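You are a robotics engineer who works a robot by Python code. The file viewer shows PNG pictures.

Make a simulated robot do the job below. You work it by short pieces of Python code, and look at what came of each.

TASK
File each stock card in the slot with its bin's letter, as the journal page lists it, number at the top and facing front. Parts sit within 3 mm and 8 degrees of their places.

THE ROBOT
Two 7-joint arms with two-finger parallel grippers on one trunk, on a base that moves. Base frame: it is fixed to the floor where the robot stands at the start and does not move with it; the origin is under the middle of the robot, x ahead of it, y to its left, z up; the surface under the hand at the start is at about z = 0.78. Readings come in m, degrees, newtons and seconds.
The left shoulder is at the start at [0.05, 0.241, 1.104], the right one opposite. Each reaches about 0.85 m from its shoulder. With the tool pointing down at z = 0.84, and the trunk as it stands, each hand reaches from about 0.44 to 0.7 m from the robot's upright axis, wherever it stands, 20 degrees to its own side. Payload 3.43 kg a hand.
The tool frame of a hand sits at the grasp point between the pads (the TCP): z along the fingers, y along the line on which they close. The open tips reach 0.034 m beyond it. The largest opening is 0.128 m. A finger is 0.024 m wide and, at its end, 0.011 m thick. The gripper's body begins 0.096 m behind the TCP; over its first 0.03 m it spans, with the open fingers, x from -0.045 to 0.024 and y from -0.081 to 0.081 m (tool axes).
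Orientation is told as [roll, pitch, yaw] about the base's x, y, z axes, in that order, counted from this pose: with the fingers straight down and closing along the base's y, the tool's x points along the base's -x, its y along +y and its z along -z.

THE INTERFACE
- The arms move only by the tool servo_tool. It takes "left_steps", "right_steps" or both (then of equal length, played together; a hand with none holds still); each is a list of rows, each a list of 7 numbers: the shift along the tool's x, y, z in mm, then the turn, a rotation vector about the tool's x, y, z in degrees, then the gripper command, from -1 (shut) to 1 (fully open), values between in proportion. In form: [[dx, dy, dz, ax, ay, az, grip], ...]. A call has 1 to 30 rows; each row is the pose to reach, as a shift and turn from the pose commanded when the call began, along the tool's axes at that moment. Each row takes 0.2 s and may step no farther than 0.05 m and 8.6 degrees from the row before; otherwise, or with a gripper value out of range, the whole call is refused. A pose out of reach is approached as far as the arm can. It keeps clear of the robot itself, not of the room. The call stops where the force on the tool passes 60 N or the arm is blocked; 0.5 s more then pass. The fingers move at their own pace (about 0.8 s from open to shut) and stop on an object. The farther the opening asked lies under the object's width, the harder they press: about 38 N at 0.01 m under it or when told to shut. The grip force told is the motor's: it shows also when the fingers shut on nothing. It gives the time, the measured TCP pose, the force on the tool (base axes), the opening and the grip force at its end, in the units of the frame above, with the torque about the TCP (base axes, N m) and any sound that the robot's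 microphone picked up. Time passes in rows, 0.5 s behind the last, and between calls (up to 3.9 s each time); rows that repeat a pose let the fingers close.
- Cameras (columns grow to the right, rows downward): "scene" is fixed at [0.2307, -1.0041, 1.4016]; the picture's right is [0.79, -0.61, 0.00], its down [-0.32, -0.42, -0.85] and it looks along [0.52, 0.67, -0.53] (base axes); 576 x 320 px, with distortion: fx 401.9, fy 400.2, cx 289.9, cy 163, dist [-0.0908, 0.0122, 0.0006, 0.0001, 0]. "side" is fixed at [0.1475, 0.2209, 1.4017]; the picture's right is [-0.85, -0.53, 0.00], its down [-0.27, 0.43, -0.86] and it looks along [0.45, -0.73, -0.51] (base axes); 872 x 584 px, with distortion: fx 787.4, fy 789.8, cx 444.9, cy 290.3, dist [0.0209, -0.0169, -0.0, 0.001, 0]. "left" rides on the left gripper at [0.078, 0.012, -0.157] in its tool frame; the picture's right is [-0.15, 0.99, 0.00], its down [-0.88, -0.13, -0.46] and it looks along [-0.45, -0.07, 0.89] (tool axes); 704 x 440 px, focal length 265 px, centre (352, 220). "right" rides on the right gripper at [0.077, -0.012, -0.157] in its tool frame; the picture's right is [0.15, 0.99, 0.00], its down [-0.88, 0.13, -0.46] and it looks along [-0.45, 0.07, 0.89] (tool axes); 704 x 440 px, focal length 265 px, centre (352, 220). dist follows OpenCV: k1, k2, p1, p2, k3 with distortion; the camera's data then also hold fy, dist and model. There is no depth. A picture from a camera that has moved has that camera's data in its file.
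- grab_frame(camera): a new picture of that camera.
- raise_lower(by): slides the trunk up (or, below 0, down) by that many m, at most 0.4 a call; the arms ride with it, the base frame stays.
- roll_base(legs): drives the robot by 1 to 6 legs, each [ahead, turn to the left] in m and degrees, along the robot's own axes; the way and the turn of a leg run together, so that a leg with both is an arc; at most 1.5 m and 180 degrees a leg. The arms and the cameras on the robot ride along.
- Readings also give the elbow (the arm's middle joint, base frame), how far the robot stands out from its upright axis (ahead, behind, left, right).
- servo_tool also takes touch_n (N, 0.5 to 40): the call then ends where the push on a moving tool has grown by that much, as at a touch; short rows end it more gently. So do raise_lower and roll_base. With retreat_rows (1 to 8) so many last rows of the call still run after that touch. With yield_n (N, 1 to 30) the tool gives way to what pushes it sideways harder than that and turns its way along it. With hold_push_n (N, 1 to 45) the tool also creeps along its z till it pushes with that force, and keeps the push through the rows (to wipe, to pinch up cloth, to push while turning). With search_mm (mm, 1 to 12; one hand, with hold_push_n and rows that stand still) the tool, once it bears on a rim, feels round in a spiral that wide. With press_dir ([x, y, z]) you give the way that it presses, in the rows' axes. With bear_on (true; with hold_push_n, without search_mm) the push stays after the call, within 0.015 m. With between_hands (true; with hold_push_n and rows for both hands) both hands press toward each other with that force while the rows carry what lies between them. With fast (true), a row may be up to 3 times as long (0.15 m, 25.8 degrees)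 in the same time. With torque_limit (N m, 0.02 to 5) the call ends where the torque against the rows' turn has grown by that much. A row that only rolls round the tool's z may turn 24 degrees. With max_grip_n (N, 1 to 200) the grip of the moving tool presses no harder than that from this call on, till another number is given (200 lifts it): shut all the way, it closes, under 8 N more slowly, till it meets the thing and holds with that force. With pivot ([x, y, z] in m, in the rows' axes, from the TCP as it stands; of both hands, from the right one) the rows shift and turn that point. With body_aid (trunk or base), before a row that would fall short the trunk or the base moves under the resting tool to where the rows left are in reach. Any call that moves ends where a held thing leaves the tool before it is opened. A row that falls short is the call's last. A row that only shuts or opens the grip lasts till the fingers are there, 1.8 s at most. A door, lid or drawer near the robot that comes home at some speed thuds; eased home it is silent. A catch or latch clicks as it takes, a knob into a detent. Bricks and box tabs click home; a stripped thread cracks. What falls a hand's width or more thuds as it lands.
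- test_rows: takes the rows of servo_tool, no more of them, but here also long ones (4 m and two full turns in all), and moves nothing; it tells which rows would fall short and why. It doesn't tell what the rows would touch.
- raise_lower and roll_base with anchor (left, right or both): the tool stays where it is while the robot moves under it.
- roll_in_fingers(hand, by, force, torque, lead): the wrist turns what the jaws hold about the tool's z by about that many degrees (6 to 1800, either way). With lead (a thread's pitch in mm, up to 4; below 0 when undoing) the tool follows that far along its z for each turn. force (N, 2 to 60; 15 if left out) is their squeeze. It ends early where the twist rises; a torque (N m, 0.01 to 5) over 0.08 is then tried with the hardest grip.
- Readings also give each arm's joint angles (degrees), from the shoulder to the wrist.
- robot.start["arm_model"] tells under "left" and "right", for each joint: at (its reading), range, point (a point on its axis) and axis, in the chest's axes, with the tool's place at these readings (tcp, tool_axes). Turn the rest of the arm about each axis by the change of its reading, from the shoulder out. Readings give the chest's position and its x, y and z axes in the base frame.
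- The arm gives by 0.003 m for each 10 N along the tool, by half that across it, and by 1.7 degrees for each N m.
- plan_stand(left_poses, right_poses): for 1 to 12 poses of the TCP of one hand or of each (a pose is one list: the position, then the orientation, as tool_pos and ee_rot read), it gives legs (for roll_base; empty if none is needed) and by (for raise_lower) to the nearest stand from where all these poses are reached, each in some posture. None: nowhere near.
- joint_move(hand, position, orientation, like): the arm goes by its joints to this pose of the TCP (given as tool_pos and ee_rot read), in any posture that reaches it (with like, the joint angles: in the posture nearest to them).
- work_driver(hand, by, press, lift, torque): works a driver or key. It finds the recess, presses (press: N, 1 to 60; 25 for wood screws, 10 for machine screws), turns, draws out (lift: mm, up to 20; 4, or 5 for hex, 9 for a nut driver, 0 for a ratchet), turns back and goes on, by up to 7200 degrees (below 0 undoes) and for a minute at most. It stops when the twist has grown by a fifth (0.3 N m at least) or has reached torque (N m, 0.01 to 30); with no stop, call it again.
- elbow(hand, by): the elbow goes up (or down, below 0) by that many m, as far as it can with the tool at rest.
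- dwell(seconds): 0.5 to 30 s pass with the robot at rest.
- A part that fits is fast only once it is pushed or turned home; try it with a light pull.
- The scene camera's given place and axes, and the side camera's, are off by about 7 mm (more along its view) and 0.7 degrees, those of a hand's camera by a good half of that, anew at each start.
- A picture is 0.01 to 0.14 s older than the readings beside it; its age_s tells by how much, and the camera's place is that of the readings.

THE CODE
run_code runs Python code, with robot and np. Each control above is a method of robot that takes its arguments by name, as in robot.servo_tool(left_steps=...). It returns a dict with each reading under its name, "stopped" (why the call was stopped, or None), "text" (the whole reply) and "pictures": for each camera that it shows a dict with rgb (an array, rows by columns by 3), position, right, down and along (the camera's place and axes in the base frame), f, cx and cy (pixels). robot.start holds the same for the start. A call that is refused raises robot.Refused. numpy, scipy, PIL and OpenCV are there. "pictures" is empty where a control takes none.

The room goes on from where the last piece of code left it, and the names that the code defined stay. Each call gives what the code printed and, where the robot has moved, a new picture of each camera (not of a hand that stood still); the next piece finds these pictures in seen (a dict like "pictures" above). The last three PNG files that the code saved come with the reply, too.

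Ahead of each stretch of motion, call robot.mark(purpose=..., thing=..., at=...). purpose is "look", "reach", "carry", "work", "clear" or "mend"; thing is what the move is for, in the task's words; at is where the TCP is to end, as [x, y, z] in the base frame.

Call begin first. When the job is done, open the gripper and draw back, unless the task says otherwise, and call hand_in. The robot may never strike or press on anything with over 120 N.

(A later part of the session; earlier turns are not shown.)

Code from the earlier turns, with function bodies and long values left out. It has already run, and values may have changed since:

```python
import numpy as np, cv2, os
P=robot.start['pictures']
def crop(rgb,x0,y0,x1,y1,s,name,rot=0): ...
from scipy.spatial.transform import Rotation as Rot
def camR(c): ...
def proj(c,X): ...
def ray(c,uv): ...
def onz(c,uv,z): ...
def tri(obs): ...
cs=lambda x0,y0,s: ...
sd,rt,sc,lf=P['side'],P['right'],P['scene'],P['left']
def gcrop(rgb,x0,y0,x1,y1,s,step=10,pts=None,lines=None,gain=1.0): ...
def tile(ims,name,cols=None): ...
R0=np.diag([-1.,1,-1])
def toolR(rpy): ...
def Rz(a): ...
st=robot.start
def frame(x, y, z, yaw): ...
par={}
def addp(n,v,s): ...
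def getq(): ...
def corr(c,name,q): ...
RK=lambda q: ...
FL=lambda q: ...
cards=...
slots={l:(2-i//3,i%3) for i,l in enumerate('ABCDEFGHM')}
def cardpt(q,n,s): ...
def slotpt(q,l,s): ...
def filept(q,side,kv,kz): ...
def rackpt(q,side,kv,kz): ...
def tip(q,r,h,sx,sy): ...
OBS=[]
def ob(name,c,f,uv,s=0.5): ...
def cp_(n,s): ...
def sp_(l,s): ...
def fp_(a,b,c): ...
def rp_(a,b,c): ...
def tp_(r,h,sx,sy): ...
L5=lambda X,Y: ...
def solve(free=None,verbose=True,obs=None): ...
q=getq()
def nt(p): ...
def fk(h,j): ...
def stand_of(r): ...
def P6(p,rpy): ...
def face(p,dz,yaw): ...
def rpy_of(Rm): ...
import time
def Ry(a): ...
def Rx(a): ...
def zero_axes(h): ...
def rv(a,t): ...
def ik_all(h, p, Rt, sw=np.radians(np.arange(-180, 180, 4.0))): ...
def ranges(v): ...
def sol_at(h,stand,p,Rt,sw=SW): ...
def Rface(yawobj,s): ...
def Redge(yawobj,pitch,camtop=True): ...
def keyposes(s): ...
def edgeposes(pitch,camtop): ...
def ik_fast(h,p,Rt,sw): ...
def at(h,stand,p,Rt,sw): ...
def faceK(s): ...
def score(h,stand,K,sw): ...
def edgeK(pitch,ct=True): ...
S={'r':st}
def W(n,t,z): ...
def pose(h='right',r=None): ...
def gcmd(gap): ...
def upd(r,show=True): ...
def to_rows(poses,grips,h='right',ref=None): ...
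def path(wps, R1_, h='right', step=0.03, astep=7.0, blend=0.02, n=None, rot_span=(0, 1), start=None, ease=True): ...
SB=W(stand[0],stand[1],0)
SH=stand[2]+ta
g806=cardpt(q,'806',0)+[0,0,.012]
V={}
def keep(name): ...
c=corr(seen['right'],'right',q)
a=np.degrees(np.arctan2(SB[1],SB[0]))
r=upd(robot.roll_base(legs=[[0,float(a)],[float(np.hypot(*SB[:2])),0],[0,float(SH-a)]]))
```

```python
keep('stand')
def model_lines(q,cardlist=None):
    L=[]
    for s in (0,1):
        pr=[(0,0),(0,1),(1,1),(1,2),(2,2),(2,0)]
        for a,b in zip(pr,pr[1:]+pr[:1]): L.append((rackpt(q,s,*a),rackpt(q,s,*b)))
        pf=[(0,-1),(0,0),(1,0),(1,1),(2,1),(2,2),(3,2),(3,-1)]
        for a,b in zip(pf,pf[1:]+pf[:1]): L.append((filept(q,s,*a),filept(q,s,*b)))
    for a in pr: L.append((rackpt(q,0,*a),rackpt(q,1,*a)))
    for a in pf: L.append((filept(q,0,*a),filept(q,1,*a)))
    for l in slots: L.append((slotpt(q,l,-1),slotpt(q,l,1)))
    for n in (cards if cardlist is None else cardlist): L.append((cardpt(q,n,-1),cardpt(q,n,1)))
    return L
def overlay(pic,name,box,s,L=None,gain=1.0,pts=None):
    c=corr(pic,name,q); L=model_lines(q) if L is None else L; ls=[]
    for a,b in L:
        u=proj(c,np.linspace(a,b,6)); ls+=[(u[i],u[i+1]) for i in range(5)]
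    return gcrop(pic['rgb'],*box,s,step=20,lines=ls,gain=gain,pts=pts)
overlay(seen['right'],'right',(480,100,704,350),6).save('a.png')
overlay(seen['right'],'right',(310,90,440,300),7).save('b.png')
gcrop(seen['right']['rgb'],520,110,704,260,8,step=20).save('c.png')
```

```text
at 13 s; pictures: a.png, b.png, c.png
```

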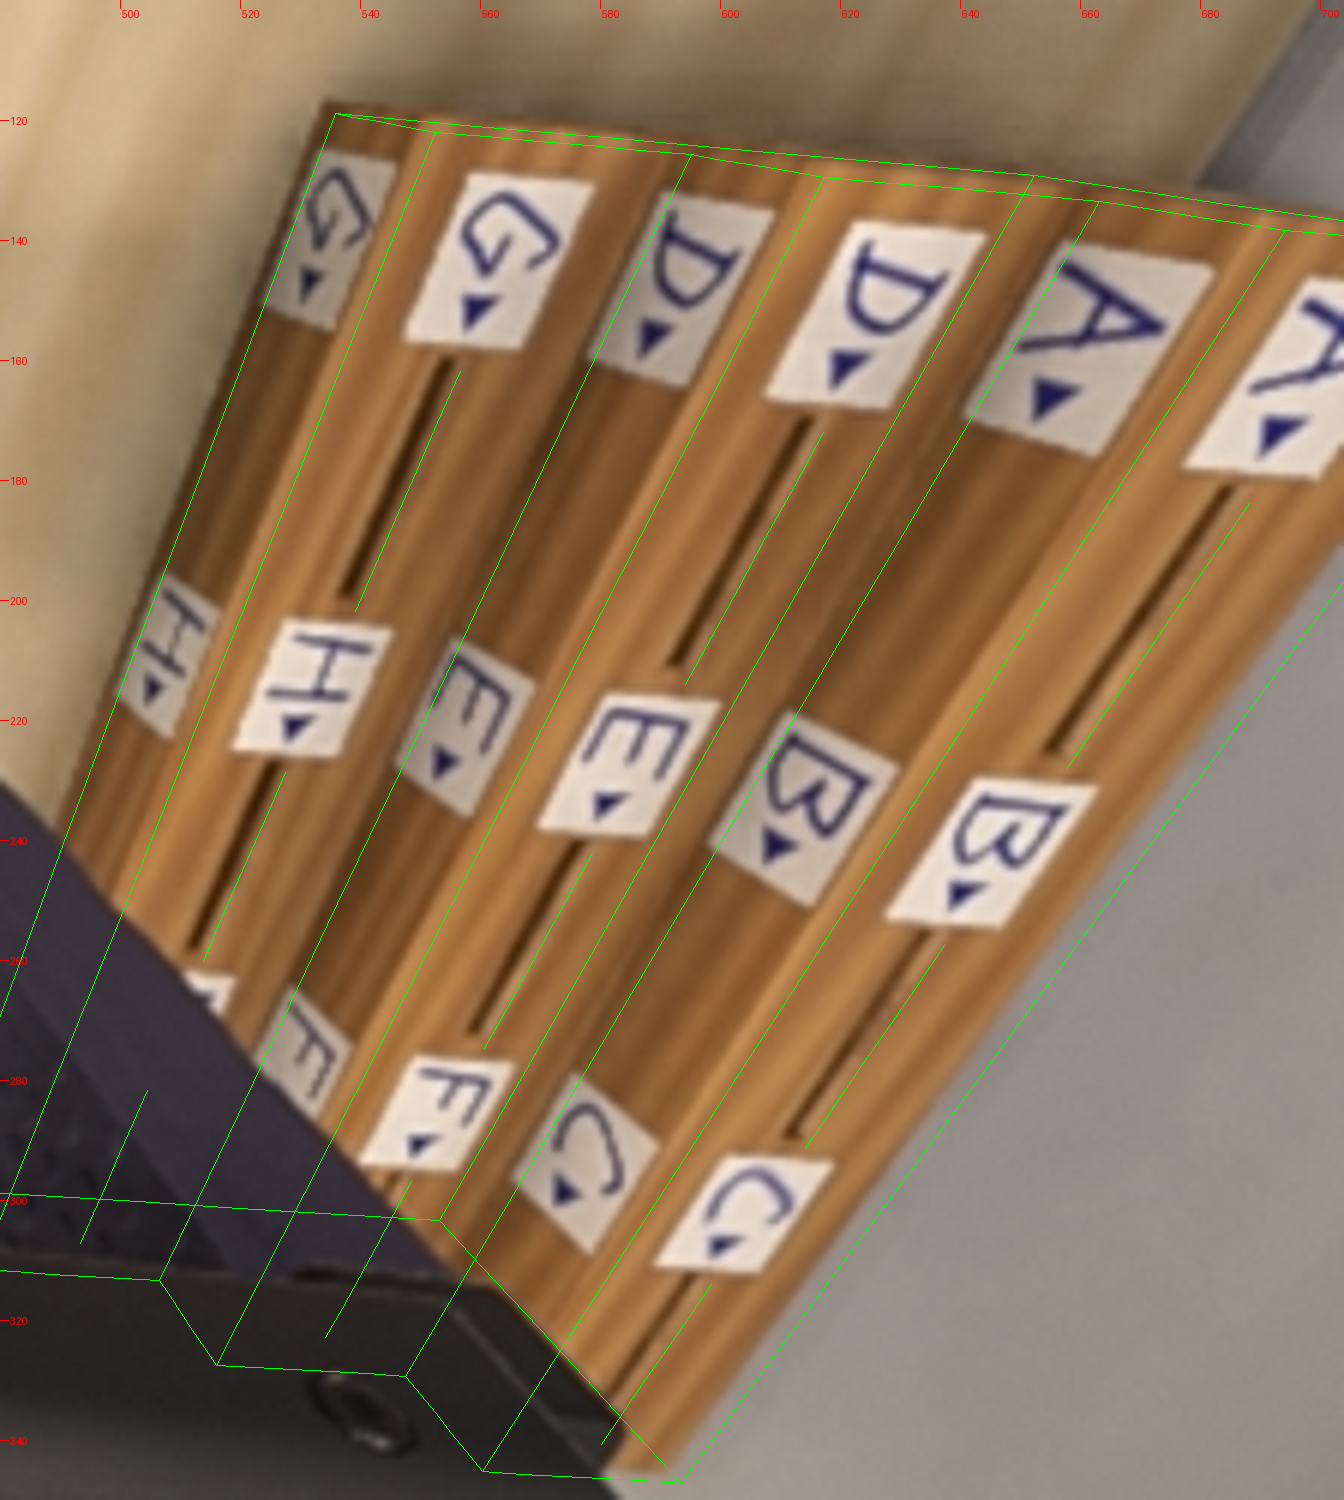

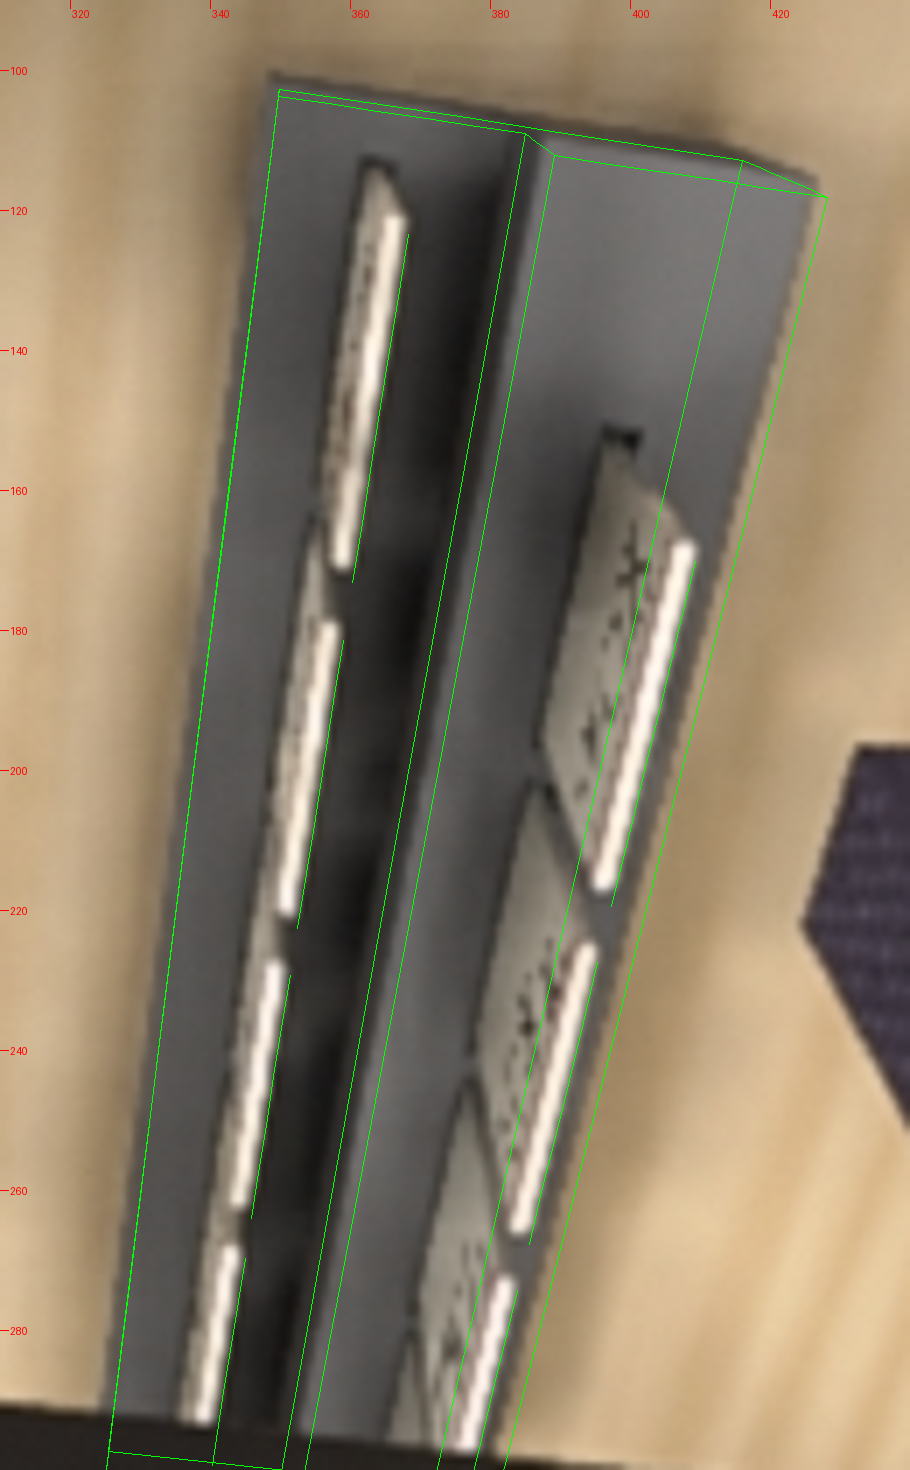

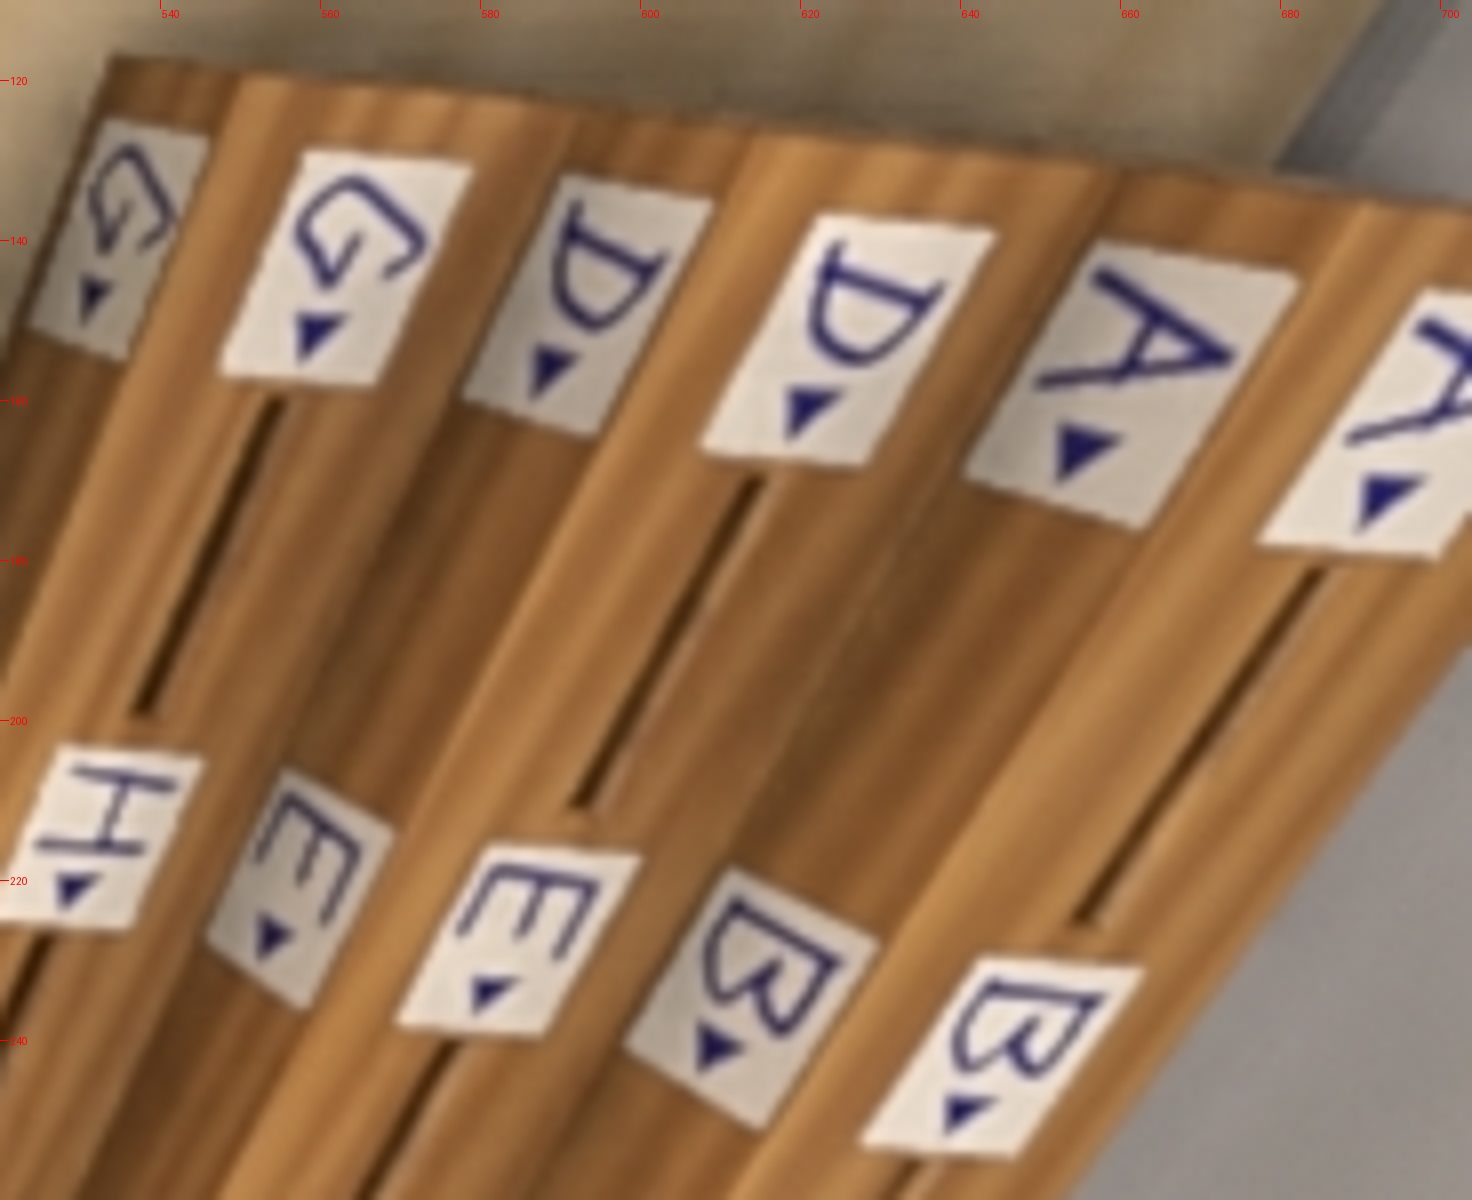

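```python
from scipy.ndimage import map_coordinates
for n,v,s in [('lu0',-.0655,.01),('lu1',-.0305,.01),('lv',.0135,.01),('lvc',0,.0003),('mu0',-.0655,.01),('mu1',-.0305,.01),('mw0',.002,.01),('mw1',.029,.01)]: addp(n,v,s)
for n in cards:
    addp('du'+n,0,.001);addp('dv'+n,0,.0015);addp('da'+n,0,.0005)
q=getq()
def FRm(q,p): return np.array([q[p+'x'],q[p+'y'],q['zt']]),Rz(q[p+'a'])@np.array([[0,1,0],[-1,0,0],[0,0,1.]])
def cardloc(q,n,s):
    r,i=cards[n]; return np.array([q['rL']/2+i*q['cp']+s*q['cw']/2+q['du'+n],(q['rv2'] if r else q['rv1'])+q['dv'+n]+s*q['da'+n],(q['rh2'] if r else q['rh1'])+q['ce']])
def cardpt(q,n,s): return RK(q)(*cardloc(q,n,s))
def feats(q):
    # name -> (frame, a, b, inside direction, kind)
    F={}
    for l,(k,j) in slots.items():
        uc=q['fu0']+j*q['fp']; vc=(k+.5)*q['fs']+q['lvc']; z=q['fh']+k*q['fdh']+.0003
        u0,u1,v0,v1=uc+q['lu0'],uc+q['lu1'],vc-q['lv'],vc+q['lv']
        F[l+'t0']=('f',(u0,v0,z),(u1,v0,z),(0,1,0),'lab');F[l+'t1']=('f',(u0,v1,z),(u1,v1,z),(0,-1,0),'lab')
        F[l+'t2']=('f',(u0,v0,z),(u0,v1,z),(1,0,0),'lab');F[l+'t3']=('f',(u1,v0,z),(u1,v1,z),(-1,0,0),'lab3')
        u0,u1=uc+q['mu0'],uc+q['mu1']; v=k*q['fs']-.0003; za,zb=z-q['mw1'],z-q['mw0']
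        F[l+'r2']=('f',(u0,v,za),(u0,v,zb),(1,0,0),'lab');F[l+'r3']=('f',(u1,v,za),(u1,v,zb),(-1,0,0),'lab')
        F[l+'r1']=('f',(u0,v,zb),(u1,v,zb),(0,0,-1),'lab')
    d1,d2,h1,h2,L=q['rd1'],q['rd2'],q['rh1'],q['rh2'],q['rL']
    pr=[(0,0),(0,h1),(d1,h1),(d1,h2),(d2,h2),(d2,0)]
    for i,(a,b) in enumerate(zip(pr,pr[1:]+pr[:1])):
        for s in (0,1): F[f'rs{s}{i}']=('r',(s*L,*a),(s*L,*b),None,'rack')
        F[f'rl{i}']=('r',(0,*a),(L,*a),None,'rack')
    for n in cards: F['c'+n]=('r',cardloc(q,n,-1),cardloc(q,n,1),None,'top')
    return F
def featW(q):
    fr={p:FRm(q,p) for p in 'rf'}; F=feats(q)
    return {k:(fr[f[0]][0]+fr[f[0]][1]@np.array(f[1]),fr[f[0]][0]+fr[f[0]][1]@np.array(f[2])) for k,f in F.items()}
def boxes(q,inrack,infile=()):
    B=[('r',(0,0,0),(q['rL'],q['rd2'],q['rh1'])),('r',(0,q['rd1'],0),(q['rL'],q['rd2'],q['rh2']))]
    B+=[('f',(0,k*q['fs'],0),(q['fL'],3*q['fs'],q['fh']+k*q['fdh'])) for k in range(3)]
    for n in inrack:
        a,b=cardloc(q,n,-1),cardloc(q,n,1);B.append(('r',(a[0]-.001,a[1]-.002,0),(b[0]+.001,a[1]+.002,a[2])))
    for l in infile:
        k,j=slots[l];u=q['fu0']+j*q['fp'];v=(k+.5)*q['fs'];B.append(('f',(u-.03,v-.004,0),(u+.03,v+.004,q['fh']+k*q['fdh']+.065)))
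    return B
def visible(q,B,cpos,X):
    ok=np.ones(len(X),bool)
    for p,lo,hi in B:
        o,Rm=FRm(q,p); x=(X-o)@Rm; c=(cpos-o)@Rm; d=c-x; d/=np.linalg.norm(d,axis=1)[:,None]; d[np.abs(d)<1e-9]=1e-9
        t1=(np.array(lo)+1e-4-x)/d;t2=(np.array(hi)-1e-4-x)/d; tn=np.minimum(t1,t2).max(1);tf=np.maximum(t1,t2).min(1)
        ok&=~((tn<tf)&(tf>0.0015))
    return ok
def samp(rgb,uv): return np.stack([map_coordinates(rgb[...,k],[uv[...,1]-.5,uv[...,0]-.5],order=1,mode='nearest') for k in range(3)],-1)
def iswood(c): return (c[0]>c[1]>c[2]) and (c[0]-c[2])/max(c[0],1)>.36 and c[0]>60
def iswhite(c): return (c.max()-c.min())/c.max()<.3 and c.min()>105
def istable(c): return (c[0]>=c[1]>c[2]) and .17<(c[0]-c[2])/max(c[0],1)<.55 and c[0]>110
def isgrey(c): return c.max()<135 and abs(c[0]-c[2])<16 and abs(c[0]-c[1])<10
PICS=[]
def addpic(name,pic,inrack,infile=(),tag=None):
    d={'name':name,'pic':pic,'inrack':list(inrack),'infile':list(infile),'id':tag or f'p{len(PICS)}','m':None};PICS.append(d)
    if name in('left','right'):
        for i in range(3): addp(f"{d['id']}_t{i}",0,.0005);addp(f"{d['id']}_r{i}",0,.08)
    return d
def camof(d,q):
    c=corr(d['pic'],d['name'],q)
    return corr(c,d['id'],q) if d['name'] in('left','right') else c
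def measure(d,q,rng=3.):
    c=camof(d,q); rgb=d['pic']['rgb'].astype(float); H_,W_=rgb.shape[:2]; F=feats(q); FW=featW(q); B=boxes(q,d['inrack'],d['infile']); M=[]
    s=np.arange(-rng-3,rng+3.01,.25)
    for k,(fr,a,b,ins,kind) in F.items():
        if kind=='top' and k[1:] not in d['inrack']: continue
        A_,B_=FW[k]
        if min((A_-c['position'])@c['along'],(B_-c['position'])@c['along'])<.03: continue
        e=proj(c,[A_,B_]); ln=np.linalg.norm(e[1]-e[0])
        if ln<7 or ln>3000: continue
        m=min(.3,2.5/ln); al=np.linspace(m,1-m,int(np.clip(ln/4,2,14)))
        if kind=='lab3': al=al[np.abs(al-.5)>.18]
        if len(al)==0: continue
        X=A_+al[:,None]*(B_-A_); vis=visible(q,B,c['position'],X+[0,0,.0005]); uv=proj(c,X); tg=(e[1]-e[0])/ln; nr=np.array([-tg[1],tg[0]])
        if ins is not None:
            if (proj(c,X[0]+.002*FRm(q,fr)[1]@np.array(ins))[0]-uv[0])@nr<0: nr=-nr
        for a_,u,v in zip(al,uv,vis):
            if not v or not(7<u[0]<W_-7 and 7<u[1]<H_-7): continue
            pf=np.mean([samp(rgb,u+o*tg+s[:,None]*nr) for o in(-1,0,1)],0); inr=np.abs(s)<=rng
            if kind=='top':
                g=pf.mean(1); i=np.argmax(np.where(inr,g,0))
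                if g[i]<205 or i<12 or i>len(s)-13: continue
                lo,hi=g[i-12:i].min(),g[i:i+13].min()
                if max(lo,hi)>g[i]-35: continue
                ia=i
                while g[ia]>(g[i]+lo)/2: ia-=1
                ib=i
                while g[ib]>(g[i]+hi)/2: ib+=1
                xa=np.interp((g[i]+lo)/2,g[ia:ia+2],s[ia:ia+2]);xb=np.interp(-(g[i]+hi)/2,-g[ib-1:ib+1],s[ib-1:ib+1])
                M.append((k,a_,u+nr*(xa+xb)/2,nr,.4)); continue
            g=pf[:,2] if kind!='rack' else pf[:,0]; gr=np.gradient(g)
            if kind=='rack': gr=np.abs(gr)
            gs=np.convolve(gr,np.ones(5)/5,'same'); i=np.argmax(np.where(inr,gs,-1e9))
            if abs(s[i])>=rng or gs[i]<3: continue
            ca,cb=pf[i-7],pf[i+7]
            if kind=='rack':
                if not((istable(ca) and isgrey(cb))or(istable(cb) and isgrey(ca))): continue
            elif not(iswood(ca) and iswhite(cb)): continue
            w=np.clip(gr[i-5:i+6],0,None)**2; M.append((k,a_,u+nr*(w@s[i-5:i+6])/w.sum(),nr,.6 if kind=='rack' else .35))
    d['m']=M; return len(M)
def fit(free=None,pics=None,useobs=True,verbose=True):
    pics=PICS if pics is None else pics; names=free or list(par); keys=list(feats(getq())); ki={k:i for i,k in enumerate(keys)}
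    D=[(d,np.array([ki[m[0]] for m in d['m']]),np.array([m[1] for m in d['m']]),np.array([m[2] for m in d['m']]),np.array([m[3] for m in d['m']]),np.array([m[4] for m in d['m']])) for d in pics if d['m']]
    def res(x,split=False):
        q=getq();q.update(zip(names,x));FW=featW(q);E=np.array([FW[k] for k in keys]);out=[]
        for d,i,al,uv,nr,sg in D:
            X=E[i,0]+al[:,None]*(E[i,1]-E[i,0]); out.append(((proj(camof(d,q),X)-uv)*nr).sum(1)/sg)
        if split: return out
        if useobs:
            G={}
            for o in OBS: G.setdefault(id(o[1]),[]).append(o)
            for g in G.values():
                c=corr(g[0][1],g[0][0],q)
                for d in PICS:
                    if d['pic'] is g[0][1] and d['name'] in('left','right'): c=corr(c,d['id'],q)
                isf=np.array([o[2].__qualname__.startswith('tp_') and o[0] in('left','right') for o in g]); X=np.array([o[2](q) for o in g])
                pu=proj(c,X)
                if isf.any(): pu[isf]=proj(corr(g[0][1],g[0][0],q),X[isf])
                out.append(((pu-np.array([o[3] for o in g]))/np.array([o[4] for o in g])[:,None]).ravel())
        r=np.concatenate(out); r=np.sign(r)*np.sqrt(2*2.25*(np.sqrt(1+r*r/2.25)-1))
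        return np.r_[r,[(q[n]-par[n][0])/par[n][2] for n in names]]
    x=np.array([par[n][1] for n in names],float); sc_=np.array([min(par[n][2],.1 if par[n][2]>=.08 and ('_r' in n or n in('ra','fa')) else .001) for n in names])
    for it in range(4):
        r0=res(x); J=np.array([(res(x+np.eye(len(x))[i]*sc_[i]*.02)-r0)/.02 for i in range(len(x))]).T
        dx=np.linalg.lstsq(J,-r0,rcond=None)[0]; x=x+dx*sc_
        if np.abs(dx).max()<.03: break
    for n,v in zip(names,x): par[n][1]=v
    if verbose:
        sdv=np.sqrt(np.diag(np.linalg.inv(J.T@J)))*sc_
        print([(d[0]['id'],len(o),round(float(np.sqrt(np.median(o**2))*1.48),2)) for d,o in zip(D,res(x,True))])
        print('; '.join(f'{n} {v*(1 if ("_r" in n or n in("ra","fa")) else 1000):.2f}±{e*(1 if ("_r" in n or n in("ra","fa")) else 1000):.2f}' for n,v,e in zip(names,x,sdv)))
    return getq()
allc=list(cards)
for nm,pic,tag in [('side',sd,'s0'),('scene',sc,'c0'),('right',rt,'r0'),('left',lf,'l0'),('side',V['pre'][1]['side'],'s1'),('right',V['pre'][1]['right'],'r1'),('left',V['pre'][1]['left'],'l1'),('side',V['stand'][1]['side'],'s2'),('right',V['stand'][1]['right'],'r2'),('left',V['stand'][1]['left'],'l2')]: addpic(nm,pic,allc,tag=tag)
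q=getq();t0=time.time()
print([measure(d,q,4.) for d in PICS]); q=fit(verbose=False)
print([measure(d,q,2.) for d in PICS]); q=fit(); print(time.time()-t0)
```

```text
[240, 201, 85, 72, 313, 104, 96, 325, 339, 223]
[237, 205, 78, 69, 309, 111, 89, 323, 376, 210]
[('s0', 237, 0.25), ('c0', 205, 0.43), ('r0', 78, 0.14), ('l0', 69, 0.31), ('s1', 309, 0.25), ('r1', 111, 0.26), ('l1', 89, 0.35), ('s2', 323, 0.29), ('r2', 376, 0.3), ('l2', 210, 0.55)]
side_t0 8.58±0.76; side_r0 -0.26±0.05; side_t1 -2.96±1.00; side_r1 0.08±0.07; side_t2 -1.59±1.16; side_r2 0.11±0.06; scene_t0 1.88±1.67; scene_r0 -0.54±0.08; scene_t1 -7.51±1.60; scene_r1 0.43±0.10; scene_t2 13.63±1.64; scene_r2 -0.02±0.08; left_t0 -2.06±0.40; left_r0 -0.21±0.09; left_t1 -1.04±0.56; left_r1 0.02±0.09; left_t2 0.36±1.11; left_r2 0.04±0.08; right_t0 2.35±0.39; right_r0 -0.30±0.07; right_t1 0.30±0.53; right_r1 -0.29±0.08; right_t2 0.62±1.00; right_r2 -0.02±0.09; zt 783.41±1.22; rx 506.19±0.46; ry -236.15±0.41; ra -15.46±0.08; rL 335.08±0.62; rd1 44.00±0.34; rd2 88.04±0.24; rh1 21.05±0.25; rh2 62.91±0.28; cp 63.77±0.31; cw 54.02±0.37; ce 59.73±0.28; rv1 21.93±0.69; rv2 65.83±0.79; fx 747.47±0.80; fy -287.73±0.69; fa -12.21±0.08; fL 314.79±0.80; fs 53.82±0.13; fh 33.57±0.32; fdh 29.98±0.09; fu0 75.11±0.50; fp 99.68±0.18; fl 55.29±0.76; fv -1.15±0.38; fw 11.51±0.16; ft 33.73±0.90; fg 1.12±0.27; lu0 -66.02±0.41; lu1 -31.53±0.40; lv 13.35±0.05; lvc -0.07±0.13; mu0 -65.92±0.41; mu1 -31.63±0.40; mw0 2.38±0.12; mw1 29.49±9.98; du804 0.26±0.68; dv804 0.10±0.68; da804 -0.01±0.12; du795 0.43±0.59; dv795 0.05±0.67; da795 -0.02±0.12; du463 0.33±0.47; dv463 0.01±0.67; da463 0.00±0.11; du793 0.32±0.53; dv793 -0.04±0.67; da793 -0.05±0.12; du755 0.27±0.67; dv755 -0.12±0.68; da755 0.01±0.14; du806 0.33±0.61; dv806 0.07±0.76; da806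 -0.03±0.13; du783 0.20±0.55; dv783 0.05±0.75; da783 0.03±0.11; du436 0.08±0.51; dv436 -0.01±0.75; da436 -0.02±0.12; du794 0.41±0.58; dv794 -0.11±0.76; da794 -0.01±0.13; r0_t0 0.01±0.45; r0_r0 0.05±0.06; r0_t1 0.12±0.44; r0_r1 -0.01±0.06; r0_t2 0.03±0.45; r0_r2 -0.02±0.06; l0_t0 0.26±0.44; l0_r0 -0.01±0.06; l0_t1 -0.03±0.44; l0_r1 0.01±0.05; l0_t2 -0.29±0.45; l0_r2 0.03±0.06; r1_t0 0.24±0.42; r1_r0 0.02±0.06; r1_t1 0.27±0.43; r1_r1 -0.01±0.06; r1_t2 -0.44±0.40; r1_r2 -0.05±0.06; l1_t0 -0.04±0.45; l1_r0 -0.00±0.06; l1_t1 -0.32±0.44; l1_r1 -0.01±0.05; l1_t2 -0.11±0.46; l1_r2 -0.08±0.06; r2_t0 0.28±0.39; r2_r0 0.03±0.06; r2_t1 0.77±0.39; r2_r1 -0.05±0.06; r2_t2 0.49±0.39; r2_r2 0.06±0.06; l2_t0 0.62±0.42; l2_r0 -0.07±0.06; l2_t1 -0.33±0.42; l2_r1 -0.09±0.06; l2_t2 0.19±0.45; l2_r2 0.04±0.05
17.747945070266724
at 13 s; pictures: none, as the robot has not moved
```

```python
for n,v in [('fp',.1),('fs',.054),('cp',.064),('rd2',.088),('rd1',.044),('fdh',.03),('rv1',.022),('rv2',.066)]: par[n][0]=v;par[n][2]=.00003
for n in cards:
    for k in ('du','dv','da'): par[k+n][2]=.0002
par['mw1'][2]=.0001
q=fit(verbose=False);print({k:round(float(q[k]),4) for k in ['zt','rx','ry','ra','rL','rh1','rh2','cw','ce','fx','fy','fa','fL','fh','fu0','lu0','lu1']})
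def tocam(d):
    # correction of the latest picture as a shift of the world seen from the hand
    return camof(d,q)['position']-corr(d['pic'],d['name'],q)['position']
RF=Rface(q['ra'],-1); top=cardpt(q,'806',0); hover=top+[0,0,.034+.012]
bx,by_,bh=S['r']['robot x, y, heading']
lp=np.array([bx,by_,0])+Rz(bh)@[0.30,0.40,1.0]
PL=path([lp],Rz(bh+55)@R0,h='left',step=0.042); n=len(PL)
PR=path([hover+[0,0,.03],hover],RF,n=n)
gr=np.interp(np.arange(1,n+1),[0,n*.6],[1,gcmd(.022)])
Lrows=to_rows(PL,[1]*n,'left');Rrows=to_rows(PR,gr)
t=robot.test_rows(left_steps=Lrows,right_steps=Rrows);print(n,t['text'])
```

```text
{'zt': 0.7823, 'rx': 0.5065, 'ry': -0.2364, 'ra': -15.4568, 'rL': 0.336, 'rh1': 0.0212, 'rh2': 0.0632, 'cw': 0.0541, 'ce': 0.0598, 'fx': 0.7483, 'fy': -0.288, 'fa': -12.1865, 'fL': 0.3156, 'fh': 0.0335, 'fu0': 0.0753, 'lu0': -0.0662, 'lu1': -0.0316}
15 every row is in reach
at 13 s; pictures: scene, side
```

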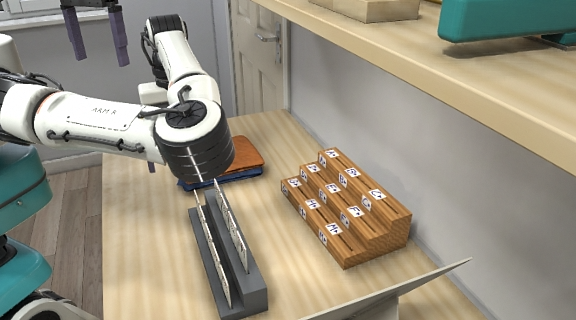

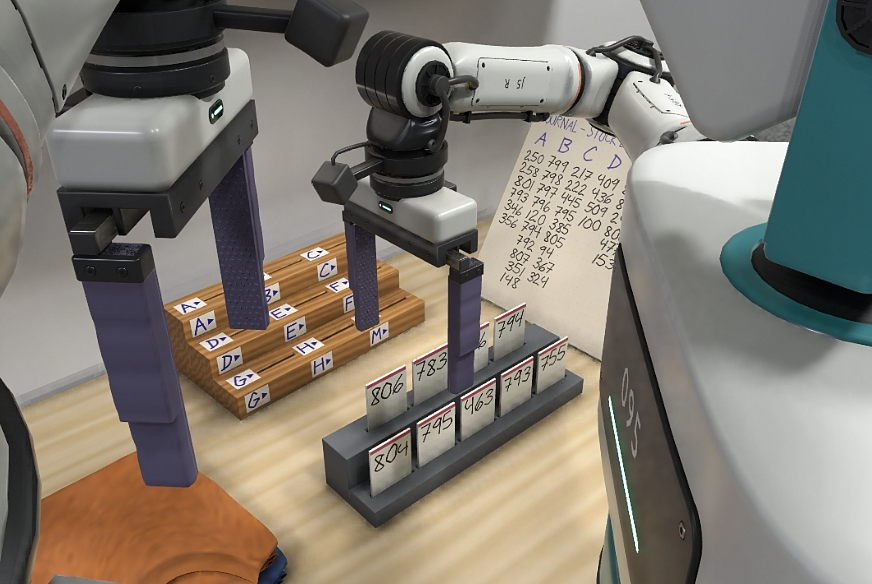

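```python
robot.mark(purpose='reach',thing='stock card 806',at=(top+[0,0,.012]).round(3).tolist())
r=upd(robot.servo_tool(left_steps=Lrows,right_steps=Rrows)); print('aim',hover,rpy_of(RF)); print(r['left_tool_pos'],r['left_joint angles'],r['left_elbow'],list(r['pictures']))
```

```text
t 16.1 stopped None | tcp [ 0.5516 -0.3248  0.9516] nt [ 0.6186 -0.1645] rot [-0.2, 0.1, -105.9] gap 0.0224 gf 0.1 F [0.4, 0.5, 0.5] T [-0.05, 0.01, -0.02]
   j [45.9, 91.3, -42.5, 126.2, -87.0, 92.2, -10.7] elbow [ 0.542 -0.455  1.175] chest z 1.1675 base [0.0806, -0.132, 28.0] []
aim [ 0.5509 -0.3234  0.9513] [   0.        0.     -105.4568]
[0.1568, 0.3605, 0.9989] [107.1, 94.4, -91.8, 129.1, -81.3, 102.3, -89.5] [-0.1341, 0.3799, 1.1667] []
at 16 s; pictures: scene, right, left, side
```

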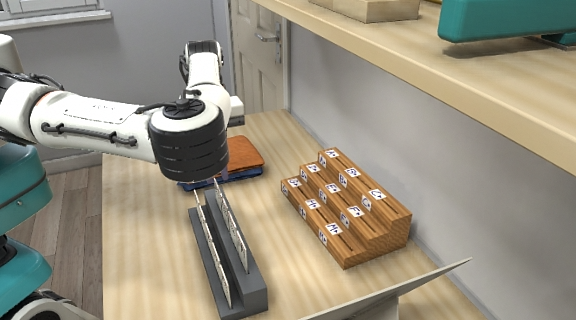

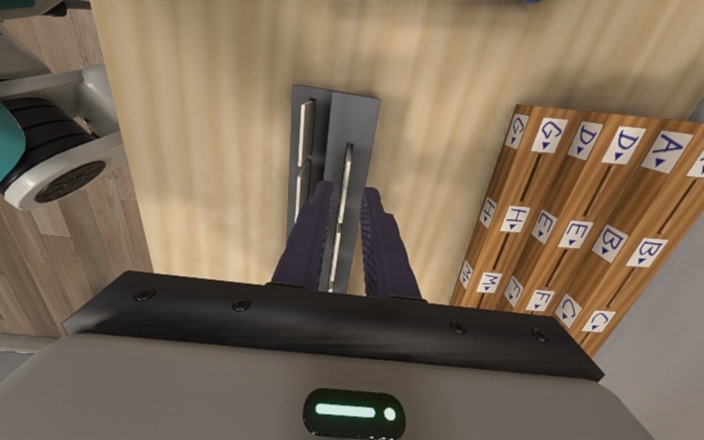

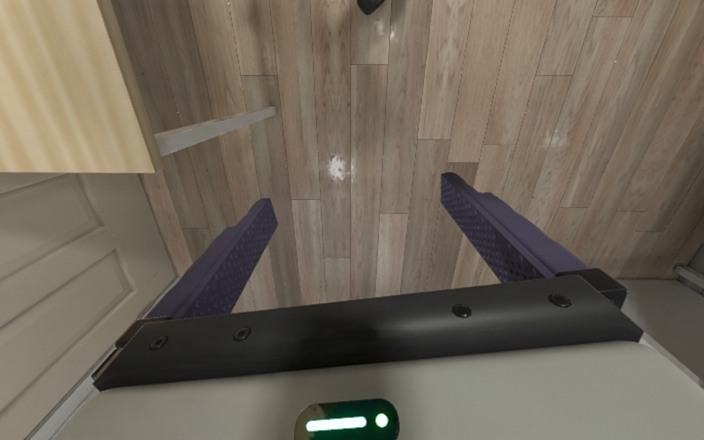

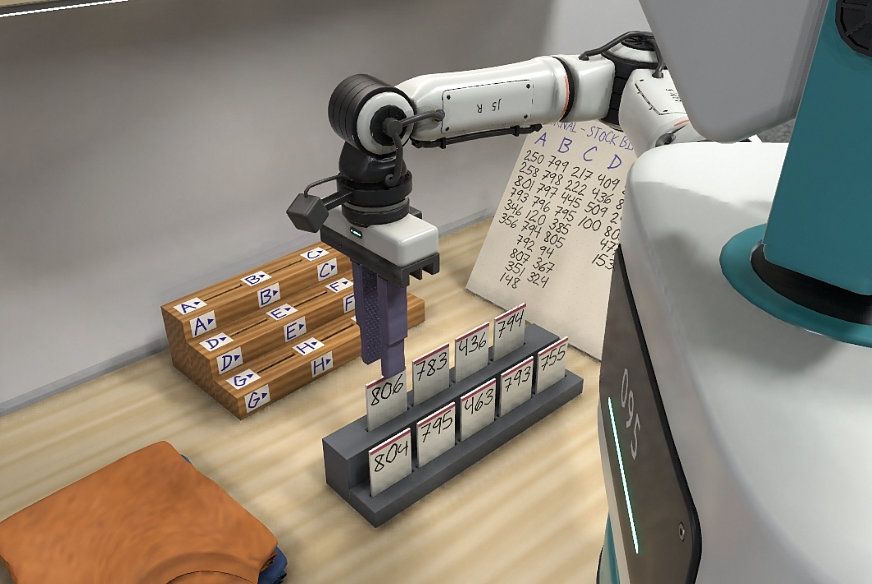

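```python
keep('h806'); inrack=list(cards); infile=[]
d=addpic('right',seen['right'],inrack,infile,'r3'); ds=addpic('side',seen['side'],inrack,infile,'s3'); q=getq()
print(measure(d,q,3),measure(ds,q,2))
pp=lambda d:[f"{d['id']}_{a}{i}" for a in 'tr' for i in range(3)]
q=fit(pp(d),[d],False); measure(d,q,1.5); q=fit(pp(d),[d],False)
def to_tool(d,r,X,h='right'):
    # world point of the model -> tool frame, by way of this picture's fitted camera
    c=camof(d,q);c0=corr(d['pic'],d['name'],q); Xc=(np.atleast_2d(X)-c['position'])@camR(c).T
    Xw=Xc@camR(c0)+c0['position']; p,Rt=pose(h,r); return (Xw-p)@Rt
print(to_tool(d,S['r'],[cardpt(q,'806',s) for s in(-1,0,1)])*1000)
c0=corr(d['pic'],'right',q)
tips=proj(c0,[tip(q,S['r'],'right',sx,sy) for sx in(1,-1) for sy in(1,-1)]);print(tips)
gcrop(seen['right']['rgb'],305,135,395,235,12,pts=tips,gain=1.3).save('a.png')
gcrop(seen['side']['rgb'],345,330,425,440,10,pts=proj(corr(seen['side'],'side',q),[tip(q,S['r'],'right',sx,sy) for sx in(1,-1) for sy in(1,-1)]),gain=1.3).save('b.png')
```

```text
405 334
[('r3', 405, 0.32)]
r3_t0 0.45±0.18; r3_t1 0.52±0.19; r3_t2 0.28±0.17; r3_r0 0.07±0.03; r3_r1 -0.12±0.03; r3_r2 0.05±0.02
[('r3', 409, 0.32)]
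r3_t0 0.41±0.18; r3_t1 0.55±0.19; r3_t2 0.32±0.17; r3_r0 0.06±0.03; r3_r1 -0.13±0.03; r3_r2 0.05±0.02
[[ 28.8548  -2.05    46.337 ]
 [  1.7822  -1.9059  46.312 ]
 [-25.2904  -1.7619  46.287 ]]
[[364.6167 190.2369]
 [332.2121 185.6067]
 [359.6709 217.1002]
 [328.8056 212.9207]]
at 16 s; pictures: a.png, b.png
```

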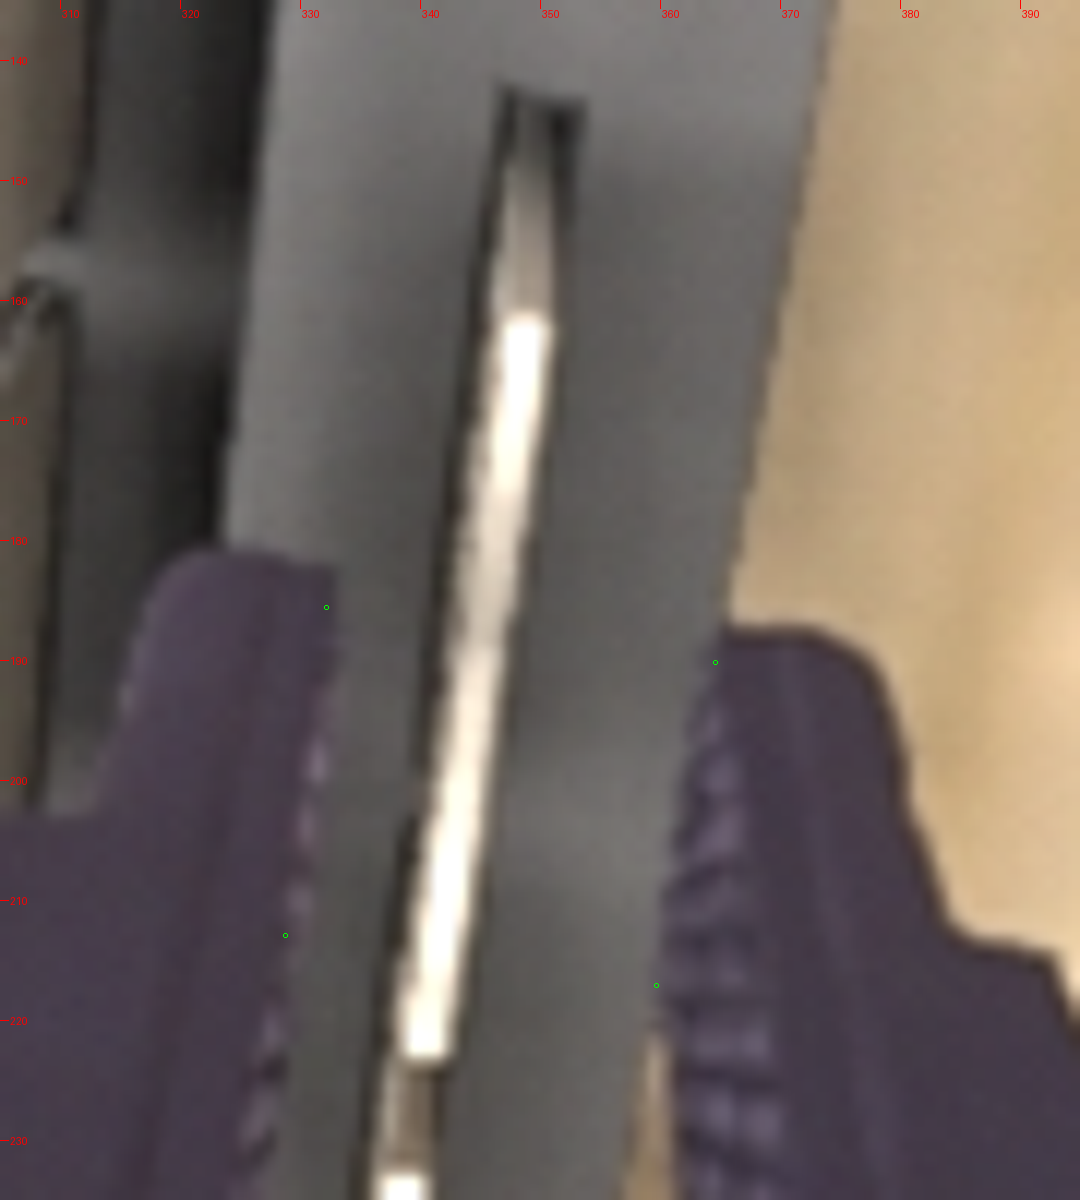

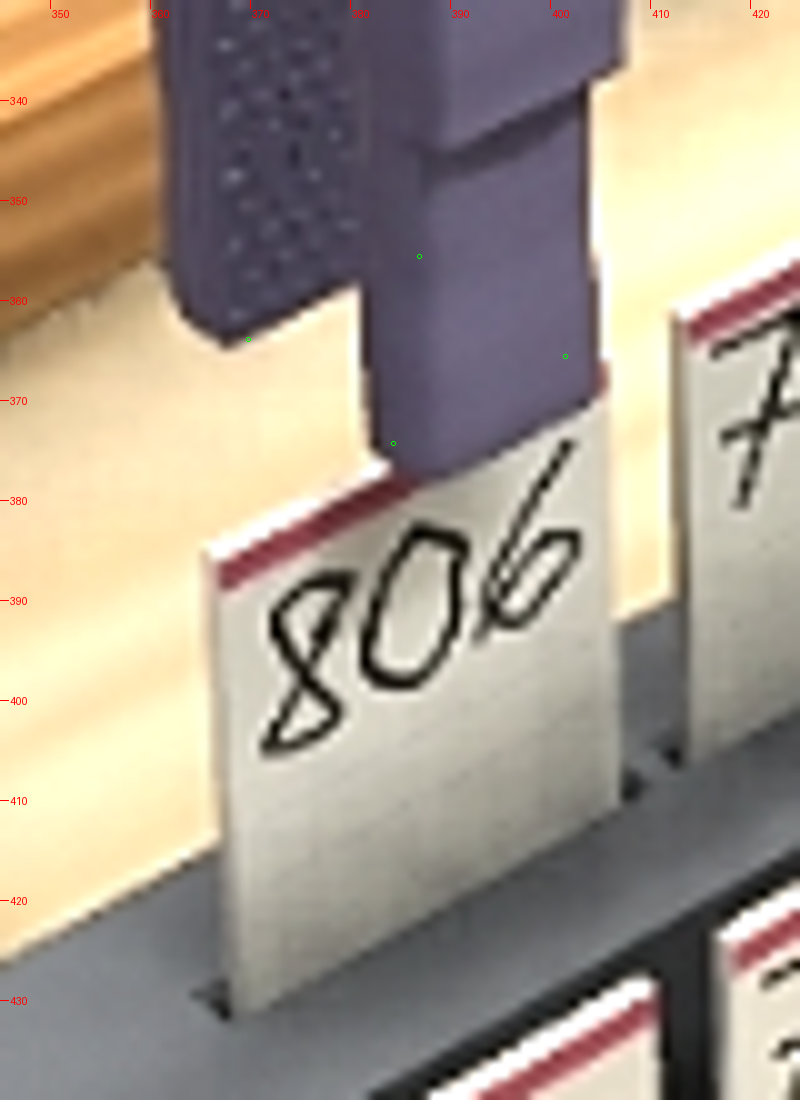

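```python
for nm,(r,pics) in [('start',(st,P))]+list(V.items()):
    for h in ['right','left']:
        if h in pics:
            c=pics[h];p,Rt=pose(h,r)
            print(nm,h,(Rt.T@(c['position']-p)*1000).round(2),Rot.from_matrix(camR(c)@Rt).as_rotvec(degrees=True).round(3))
for nm,(r,pics) in [('start',(st,P))]+list(V.items()):
    for h in ['right','left']:
        pf,Rf,_,_=fk(h,r[h+'_joint angles']);Rc=np.array(r['chest axes']).T
        print(nm,h,'fk-read',((Rc@pf+r['chest position']-r[h+'_tool_pos'])*1000).round(1),Rot.from_matrix(Rc@Rf@toolR(r[h+'_ee_rot']).T).as_rotvec(degrees=True).round(2))
g=robot.grab_frame(camera='right');print(g['text']);print({k:v for k,v in g['pictures']['right'].items() if k!='rgb'});print({k:v for k,v in V['h806'][1]['right'].items() if k!='rgb'})
```

```text
start right [  77.2   -11.08 -158.48] [ 22.326  19.187 -79.917]
start left [  77.31   11.41 -156.62] [ 19.85   23.262 -96.419]
pre right [  79.8   -11.05 -157.9 ] [ 22.236  19.345 -79.918]
pre left [  77.11   11.11 -156.12] [ 19.794  23.208 -96.325]
stand right [  79.41   -9.89 -158.5 ] [ 22.301  19.311 -80.018]
stand left [  77.18   10.83 -156.47] [ 20.069  23.425 -96.349]
h806 right [  79.96  -10.98 -156.72] [ 22.312  19.251 -79.815]
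h806 left [  77.49    9.68 -157.19] [ 19.977  23.22  -96.332]
start right fk-read [-0.  -1.3 -0.4] [0.08 0.12 0.01]
start left fk-read [-1.  -0.3  0.1] [-0.07  0.09 -0.07]
pre right fk-read [1.1 0.2 0.5] [ 0.05 -0.06 -0.03]
pre left fk-read [-0.6  0.1 -0.3] [-0.15  0.1  -0.03]
stand right fk-read [ 0.5 -0.7 -0.3] [ 0.    0.04 -0.02]
stand left fk-read [-0.8 -0.  -0.9] [ 0.   -0.13 -0.02]
h806 right fk-read [-0.   0.4 -1.5] [-0.02  0.06  0.19]
h806 left fk-read [-0.1 -0.  -0.6] [-0.05 -0.02  0.04]
taken
{'position': array([ 0.5634, -0.2453,  1.1085]), 'right': array([ 0.9918, -0.128 , -0.0037]), 'down': array([-0.1124, -0.8842,  0.4533]), 'along': array([-0.0613, -0.4492, -0.8913]), 'f': 265.1, 'cx': 352.0, 'cy': 220.0, 'age_s': 0.025}
{'position': array([ 0.5634, -0.2453,  1.1085]), 'right': array([ 0.9918, -0.128 , -0.0037]), 'down': array([-0.1124, -0.8842,  0.4533]), 'along': array([-0.0613, -0.4492, -0.8913]), 'f': 265.1, 'cx': 352.0, 'cy': 220.0, 'age_s': 0.025}
at 16 s; pictures: none, as the robot has not moved
```

```python
def cam_in_tool():
    c0=corr(rt,'right',q); p,Rt=pose('right',st)
    return Rt.T@(c0['position']-p), camR(c0)@Rt   # position, rows = camera axes in tool frame
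CT=cam_in_tool(); print(CT[0]*1000)
def hand_of(d):
    c=camof(d,q); Rt=camR(c).T@CT[1]; return c['position']-Rt@CT[0],Rt
def toolcam():
    return {'position':CT[0],'right':CT[1][0],'down':CT[1][1],'along':CT[1][2],'f':265.1,'cx':352.,'cy':220.}
ph_,Rh_=hand_of(d); print('true hand',ph_,rpy_of(Rh_),'minus reading',(ph_-pose()[0])*1000)
print((np.array([cardpt(q,'806',s) for s in(-1,0,1)])-ph_)@Rh_*1000)
g=S['r']['right_finger_gap']/2+q['fg']
T_=np.array([[sx*q['fw'],sy*g,q['ft']] for sx in(1,-1) for sy in(1,-1)])
print(proj(toolcam(),T_)); print(proj(corr(seen['side'],'side',q),ph_+T_@Rh_.T))
```

```text
[  77.0468   -8.4757 -158.0105]
true hand [ 0.553  -0.3232  0.9499] [  -0.1704    0.0078 -105.7161] minus reading [ 1.4297  1.6461 -1.6615]
[[ 26.2359  -1.981   44.6087]
 [ -0.8369  -1.8757  44.6047]
 [-27.9098  -1.7704  44.6007]]
[[365.0637 186.1894]
 [332.7145 181.5892]
 [360.1462 213.2169]
 [329.3288 209.0676]]
[[367.9137 365.6408]
 [382.4837 376.0337]
 [384.974  357.1697]
 [399.6343 367.2335]]
at 16 s; pictures: none, as the robot has not moved
```

```python
def locate(tag,rng=3.,show=True):
    # fit the newest right-hand picture to the model; gives the true hand pose
    global q
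    g=robot.grab_frame(camera='right')['pictures']['right']
    d=addpic('right',g,inrack,infile,tag); q=getq()
    measure(d,q,rng); q=fit(pp(d),[d],False,False); n=measure(d,q,1.5); q=fit(pp(d),[d],False,False)
    p,Rt=hand_of(d); S['true']=(p,Rt); S['d']=d
    if show: print(' locate',tag,n,'pts; hand',p,rpy_of(Rt).round(2),'minus reading',((p-pose()[0])*1000).round(1),'corr',np.array([q[k] for k in pp(d)])*[1e3,1e3,1e3,1,1,1])
    return p,Rt
S['true']=(ph_,Rh_)
def grasp_face(n):
    g=cardpt(q,n,0)+[0,0,.012]; RF=Rface(q['ra'],-1); ref=S['true']
    robot.mark(purpose='reach',thing=f'stock card {n}',at=g.round(3).tolist())
    PR=path([g+[0,0,.022],g],RF,start=ref,n=4,rot_span=(0,.5),blend=.008)
    rows=to_rows(PR+[PR[-1]],[gcmd(.022)]*4+[-1],ref=ref)
    r=upd(robot.servo_tool(right_steps=rows)); S['true']=(g,RF); return r
r=grasp_face('806')
```

```text
t 18.0 stopped None | tcp [ 0.5482 -0.3253  0.9187] nt [ 0.6155 -0.1659] rot [0.3, 0.0, -105.1] gap 0.0019 gf 37.8 F [0.1, -0.1, -0.2] T [0.01, -0.09, 0.0]
   j [42.5, 91.8, -45.7, 127.3, -91.2, 86.6, -10.5] elbow [ 0.543 -0.455  1.175] chest z 1.1675 base [0.0806, -0.132, 28.0] []
at 18 s; pictures: scene, right, side
```

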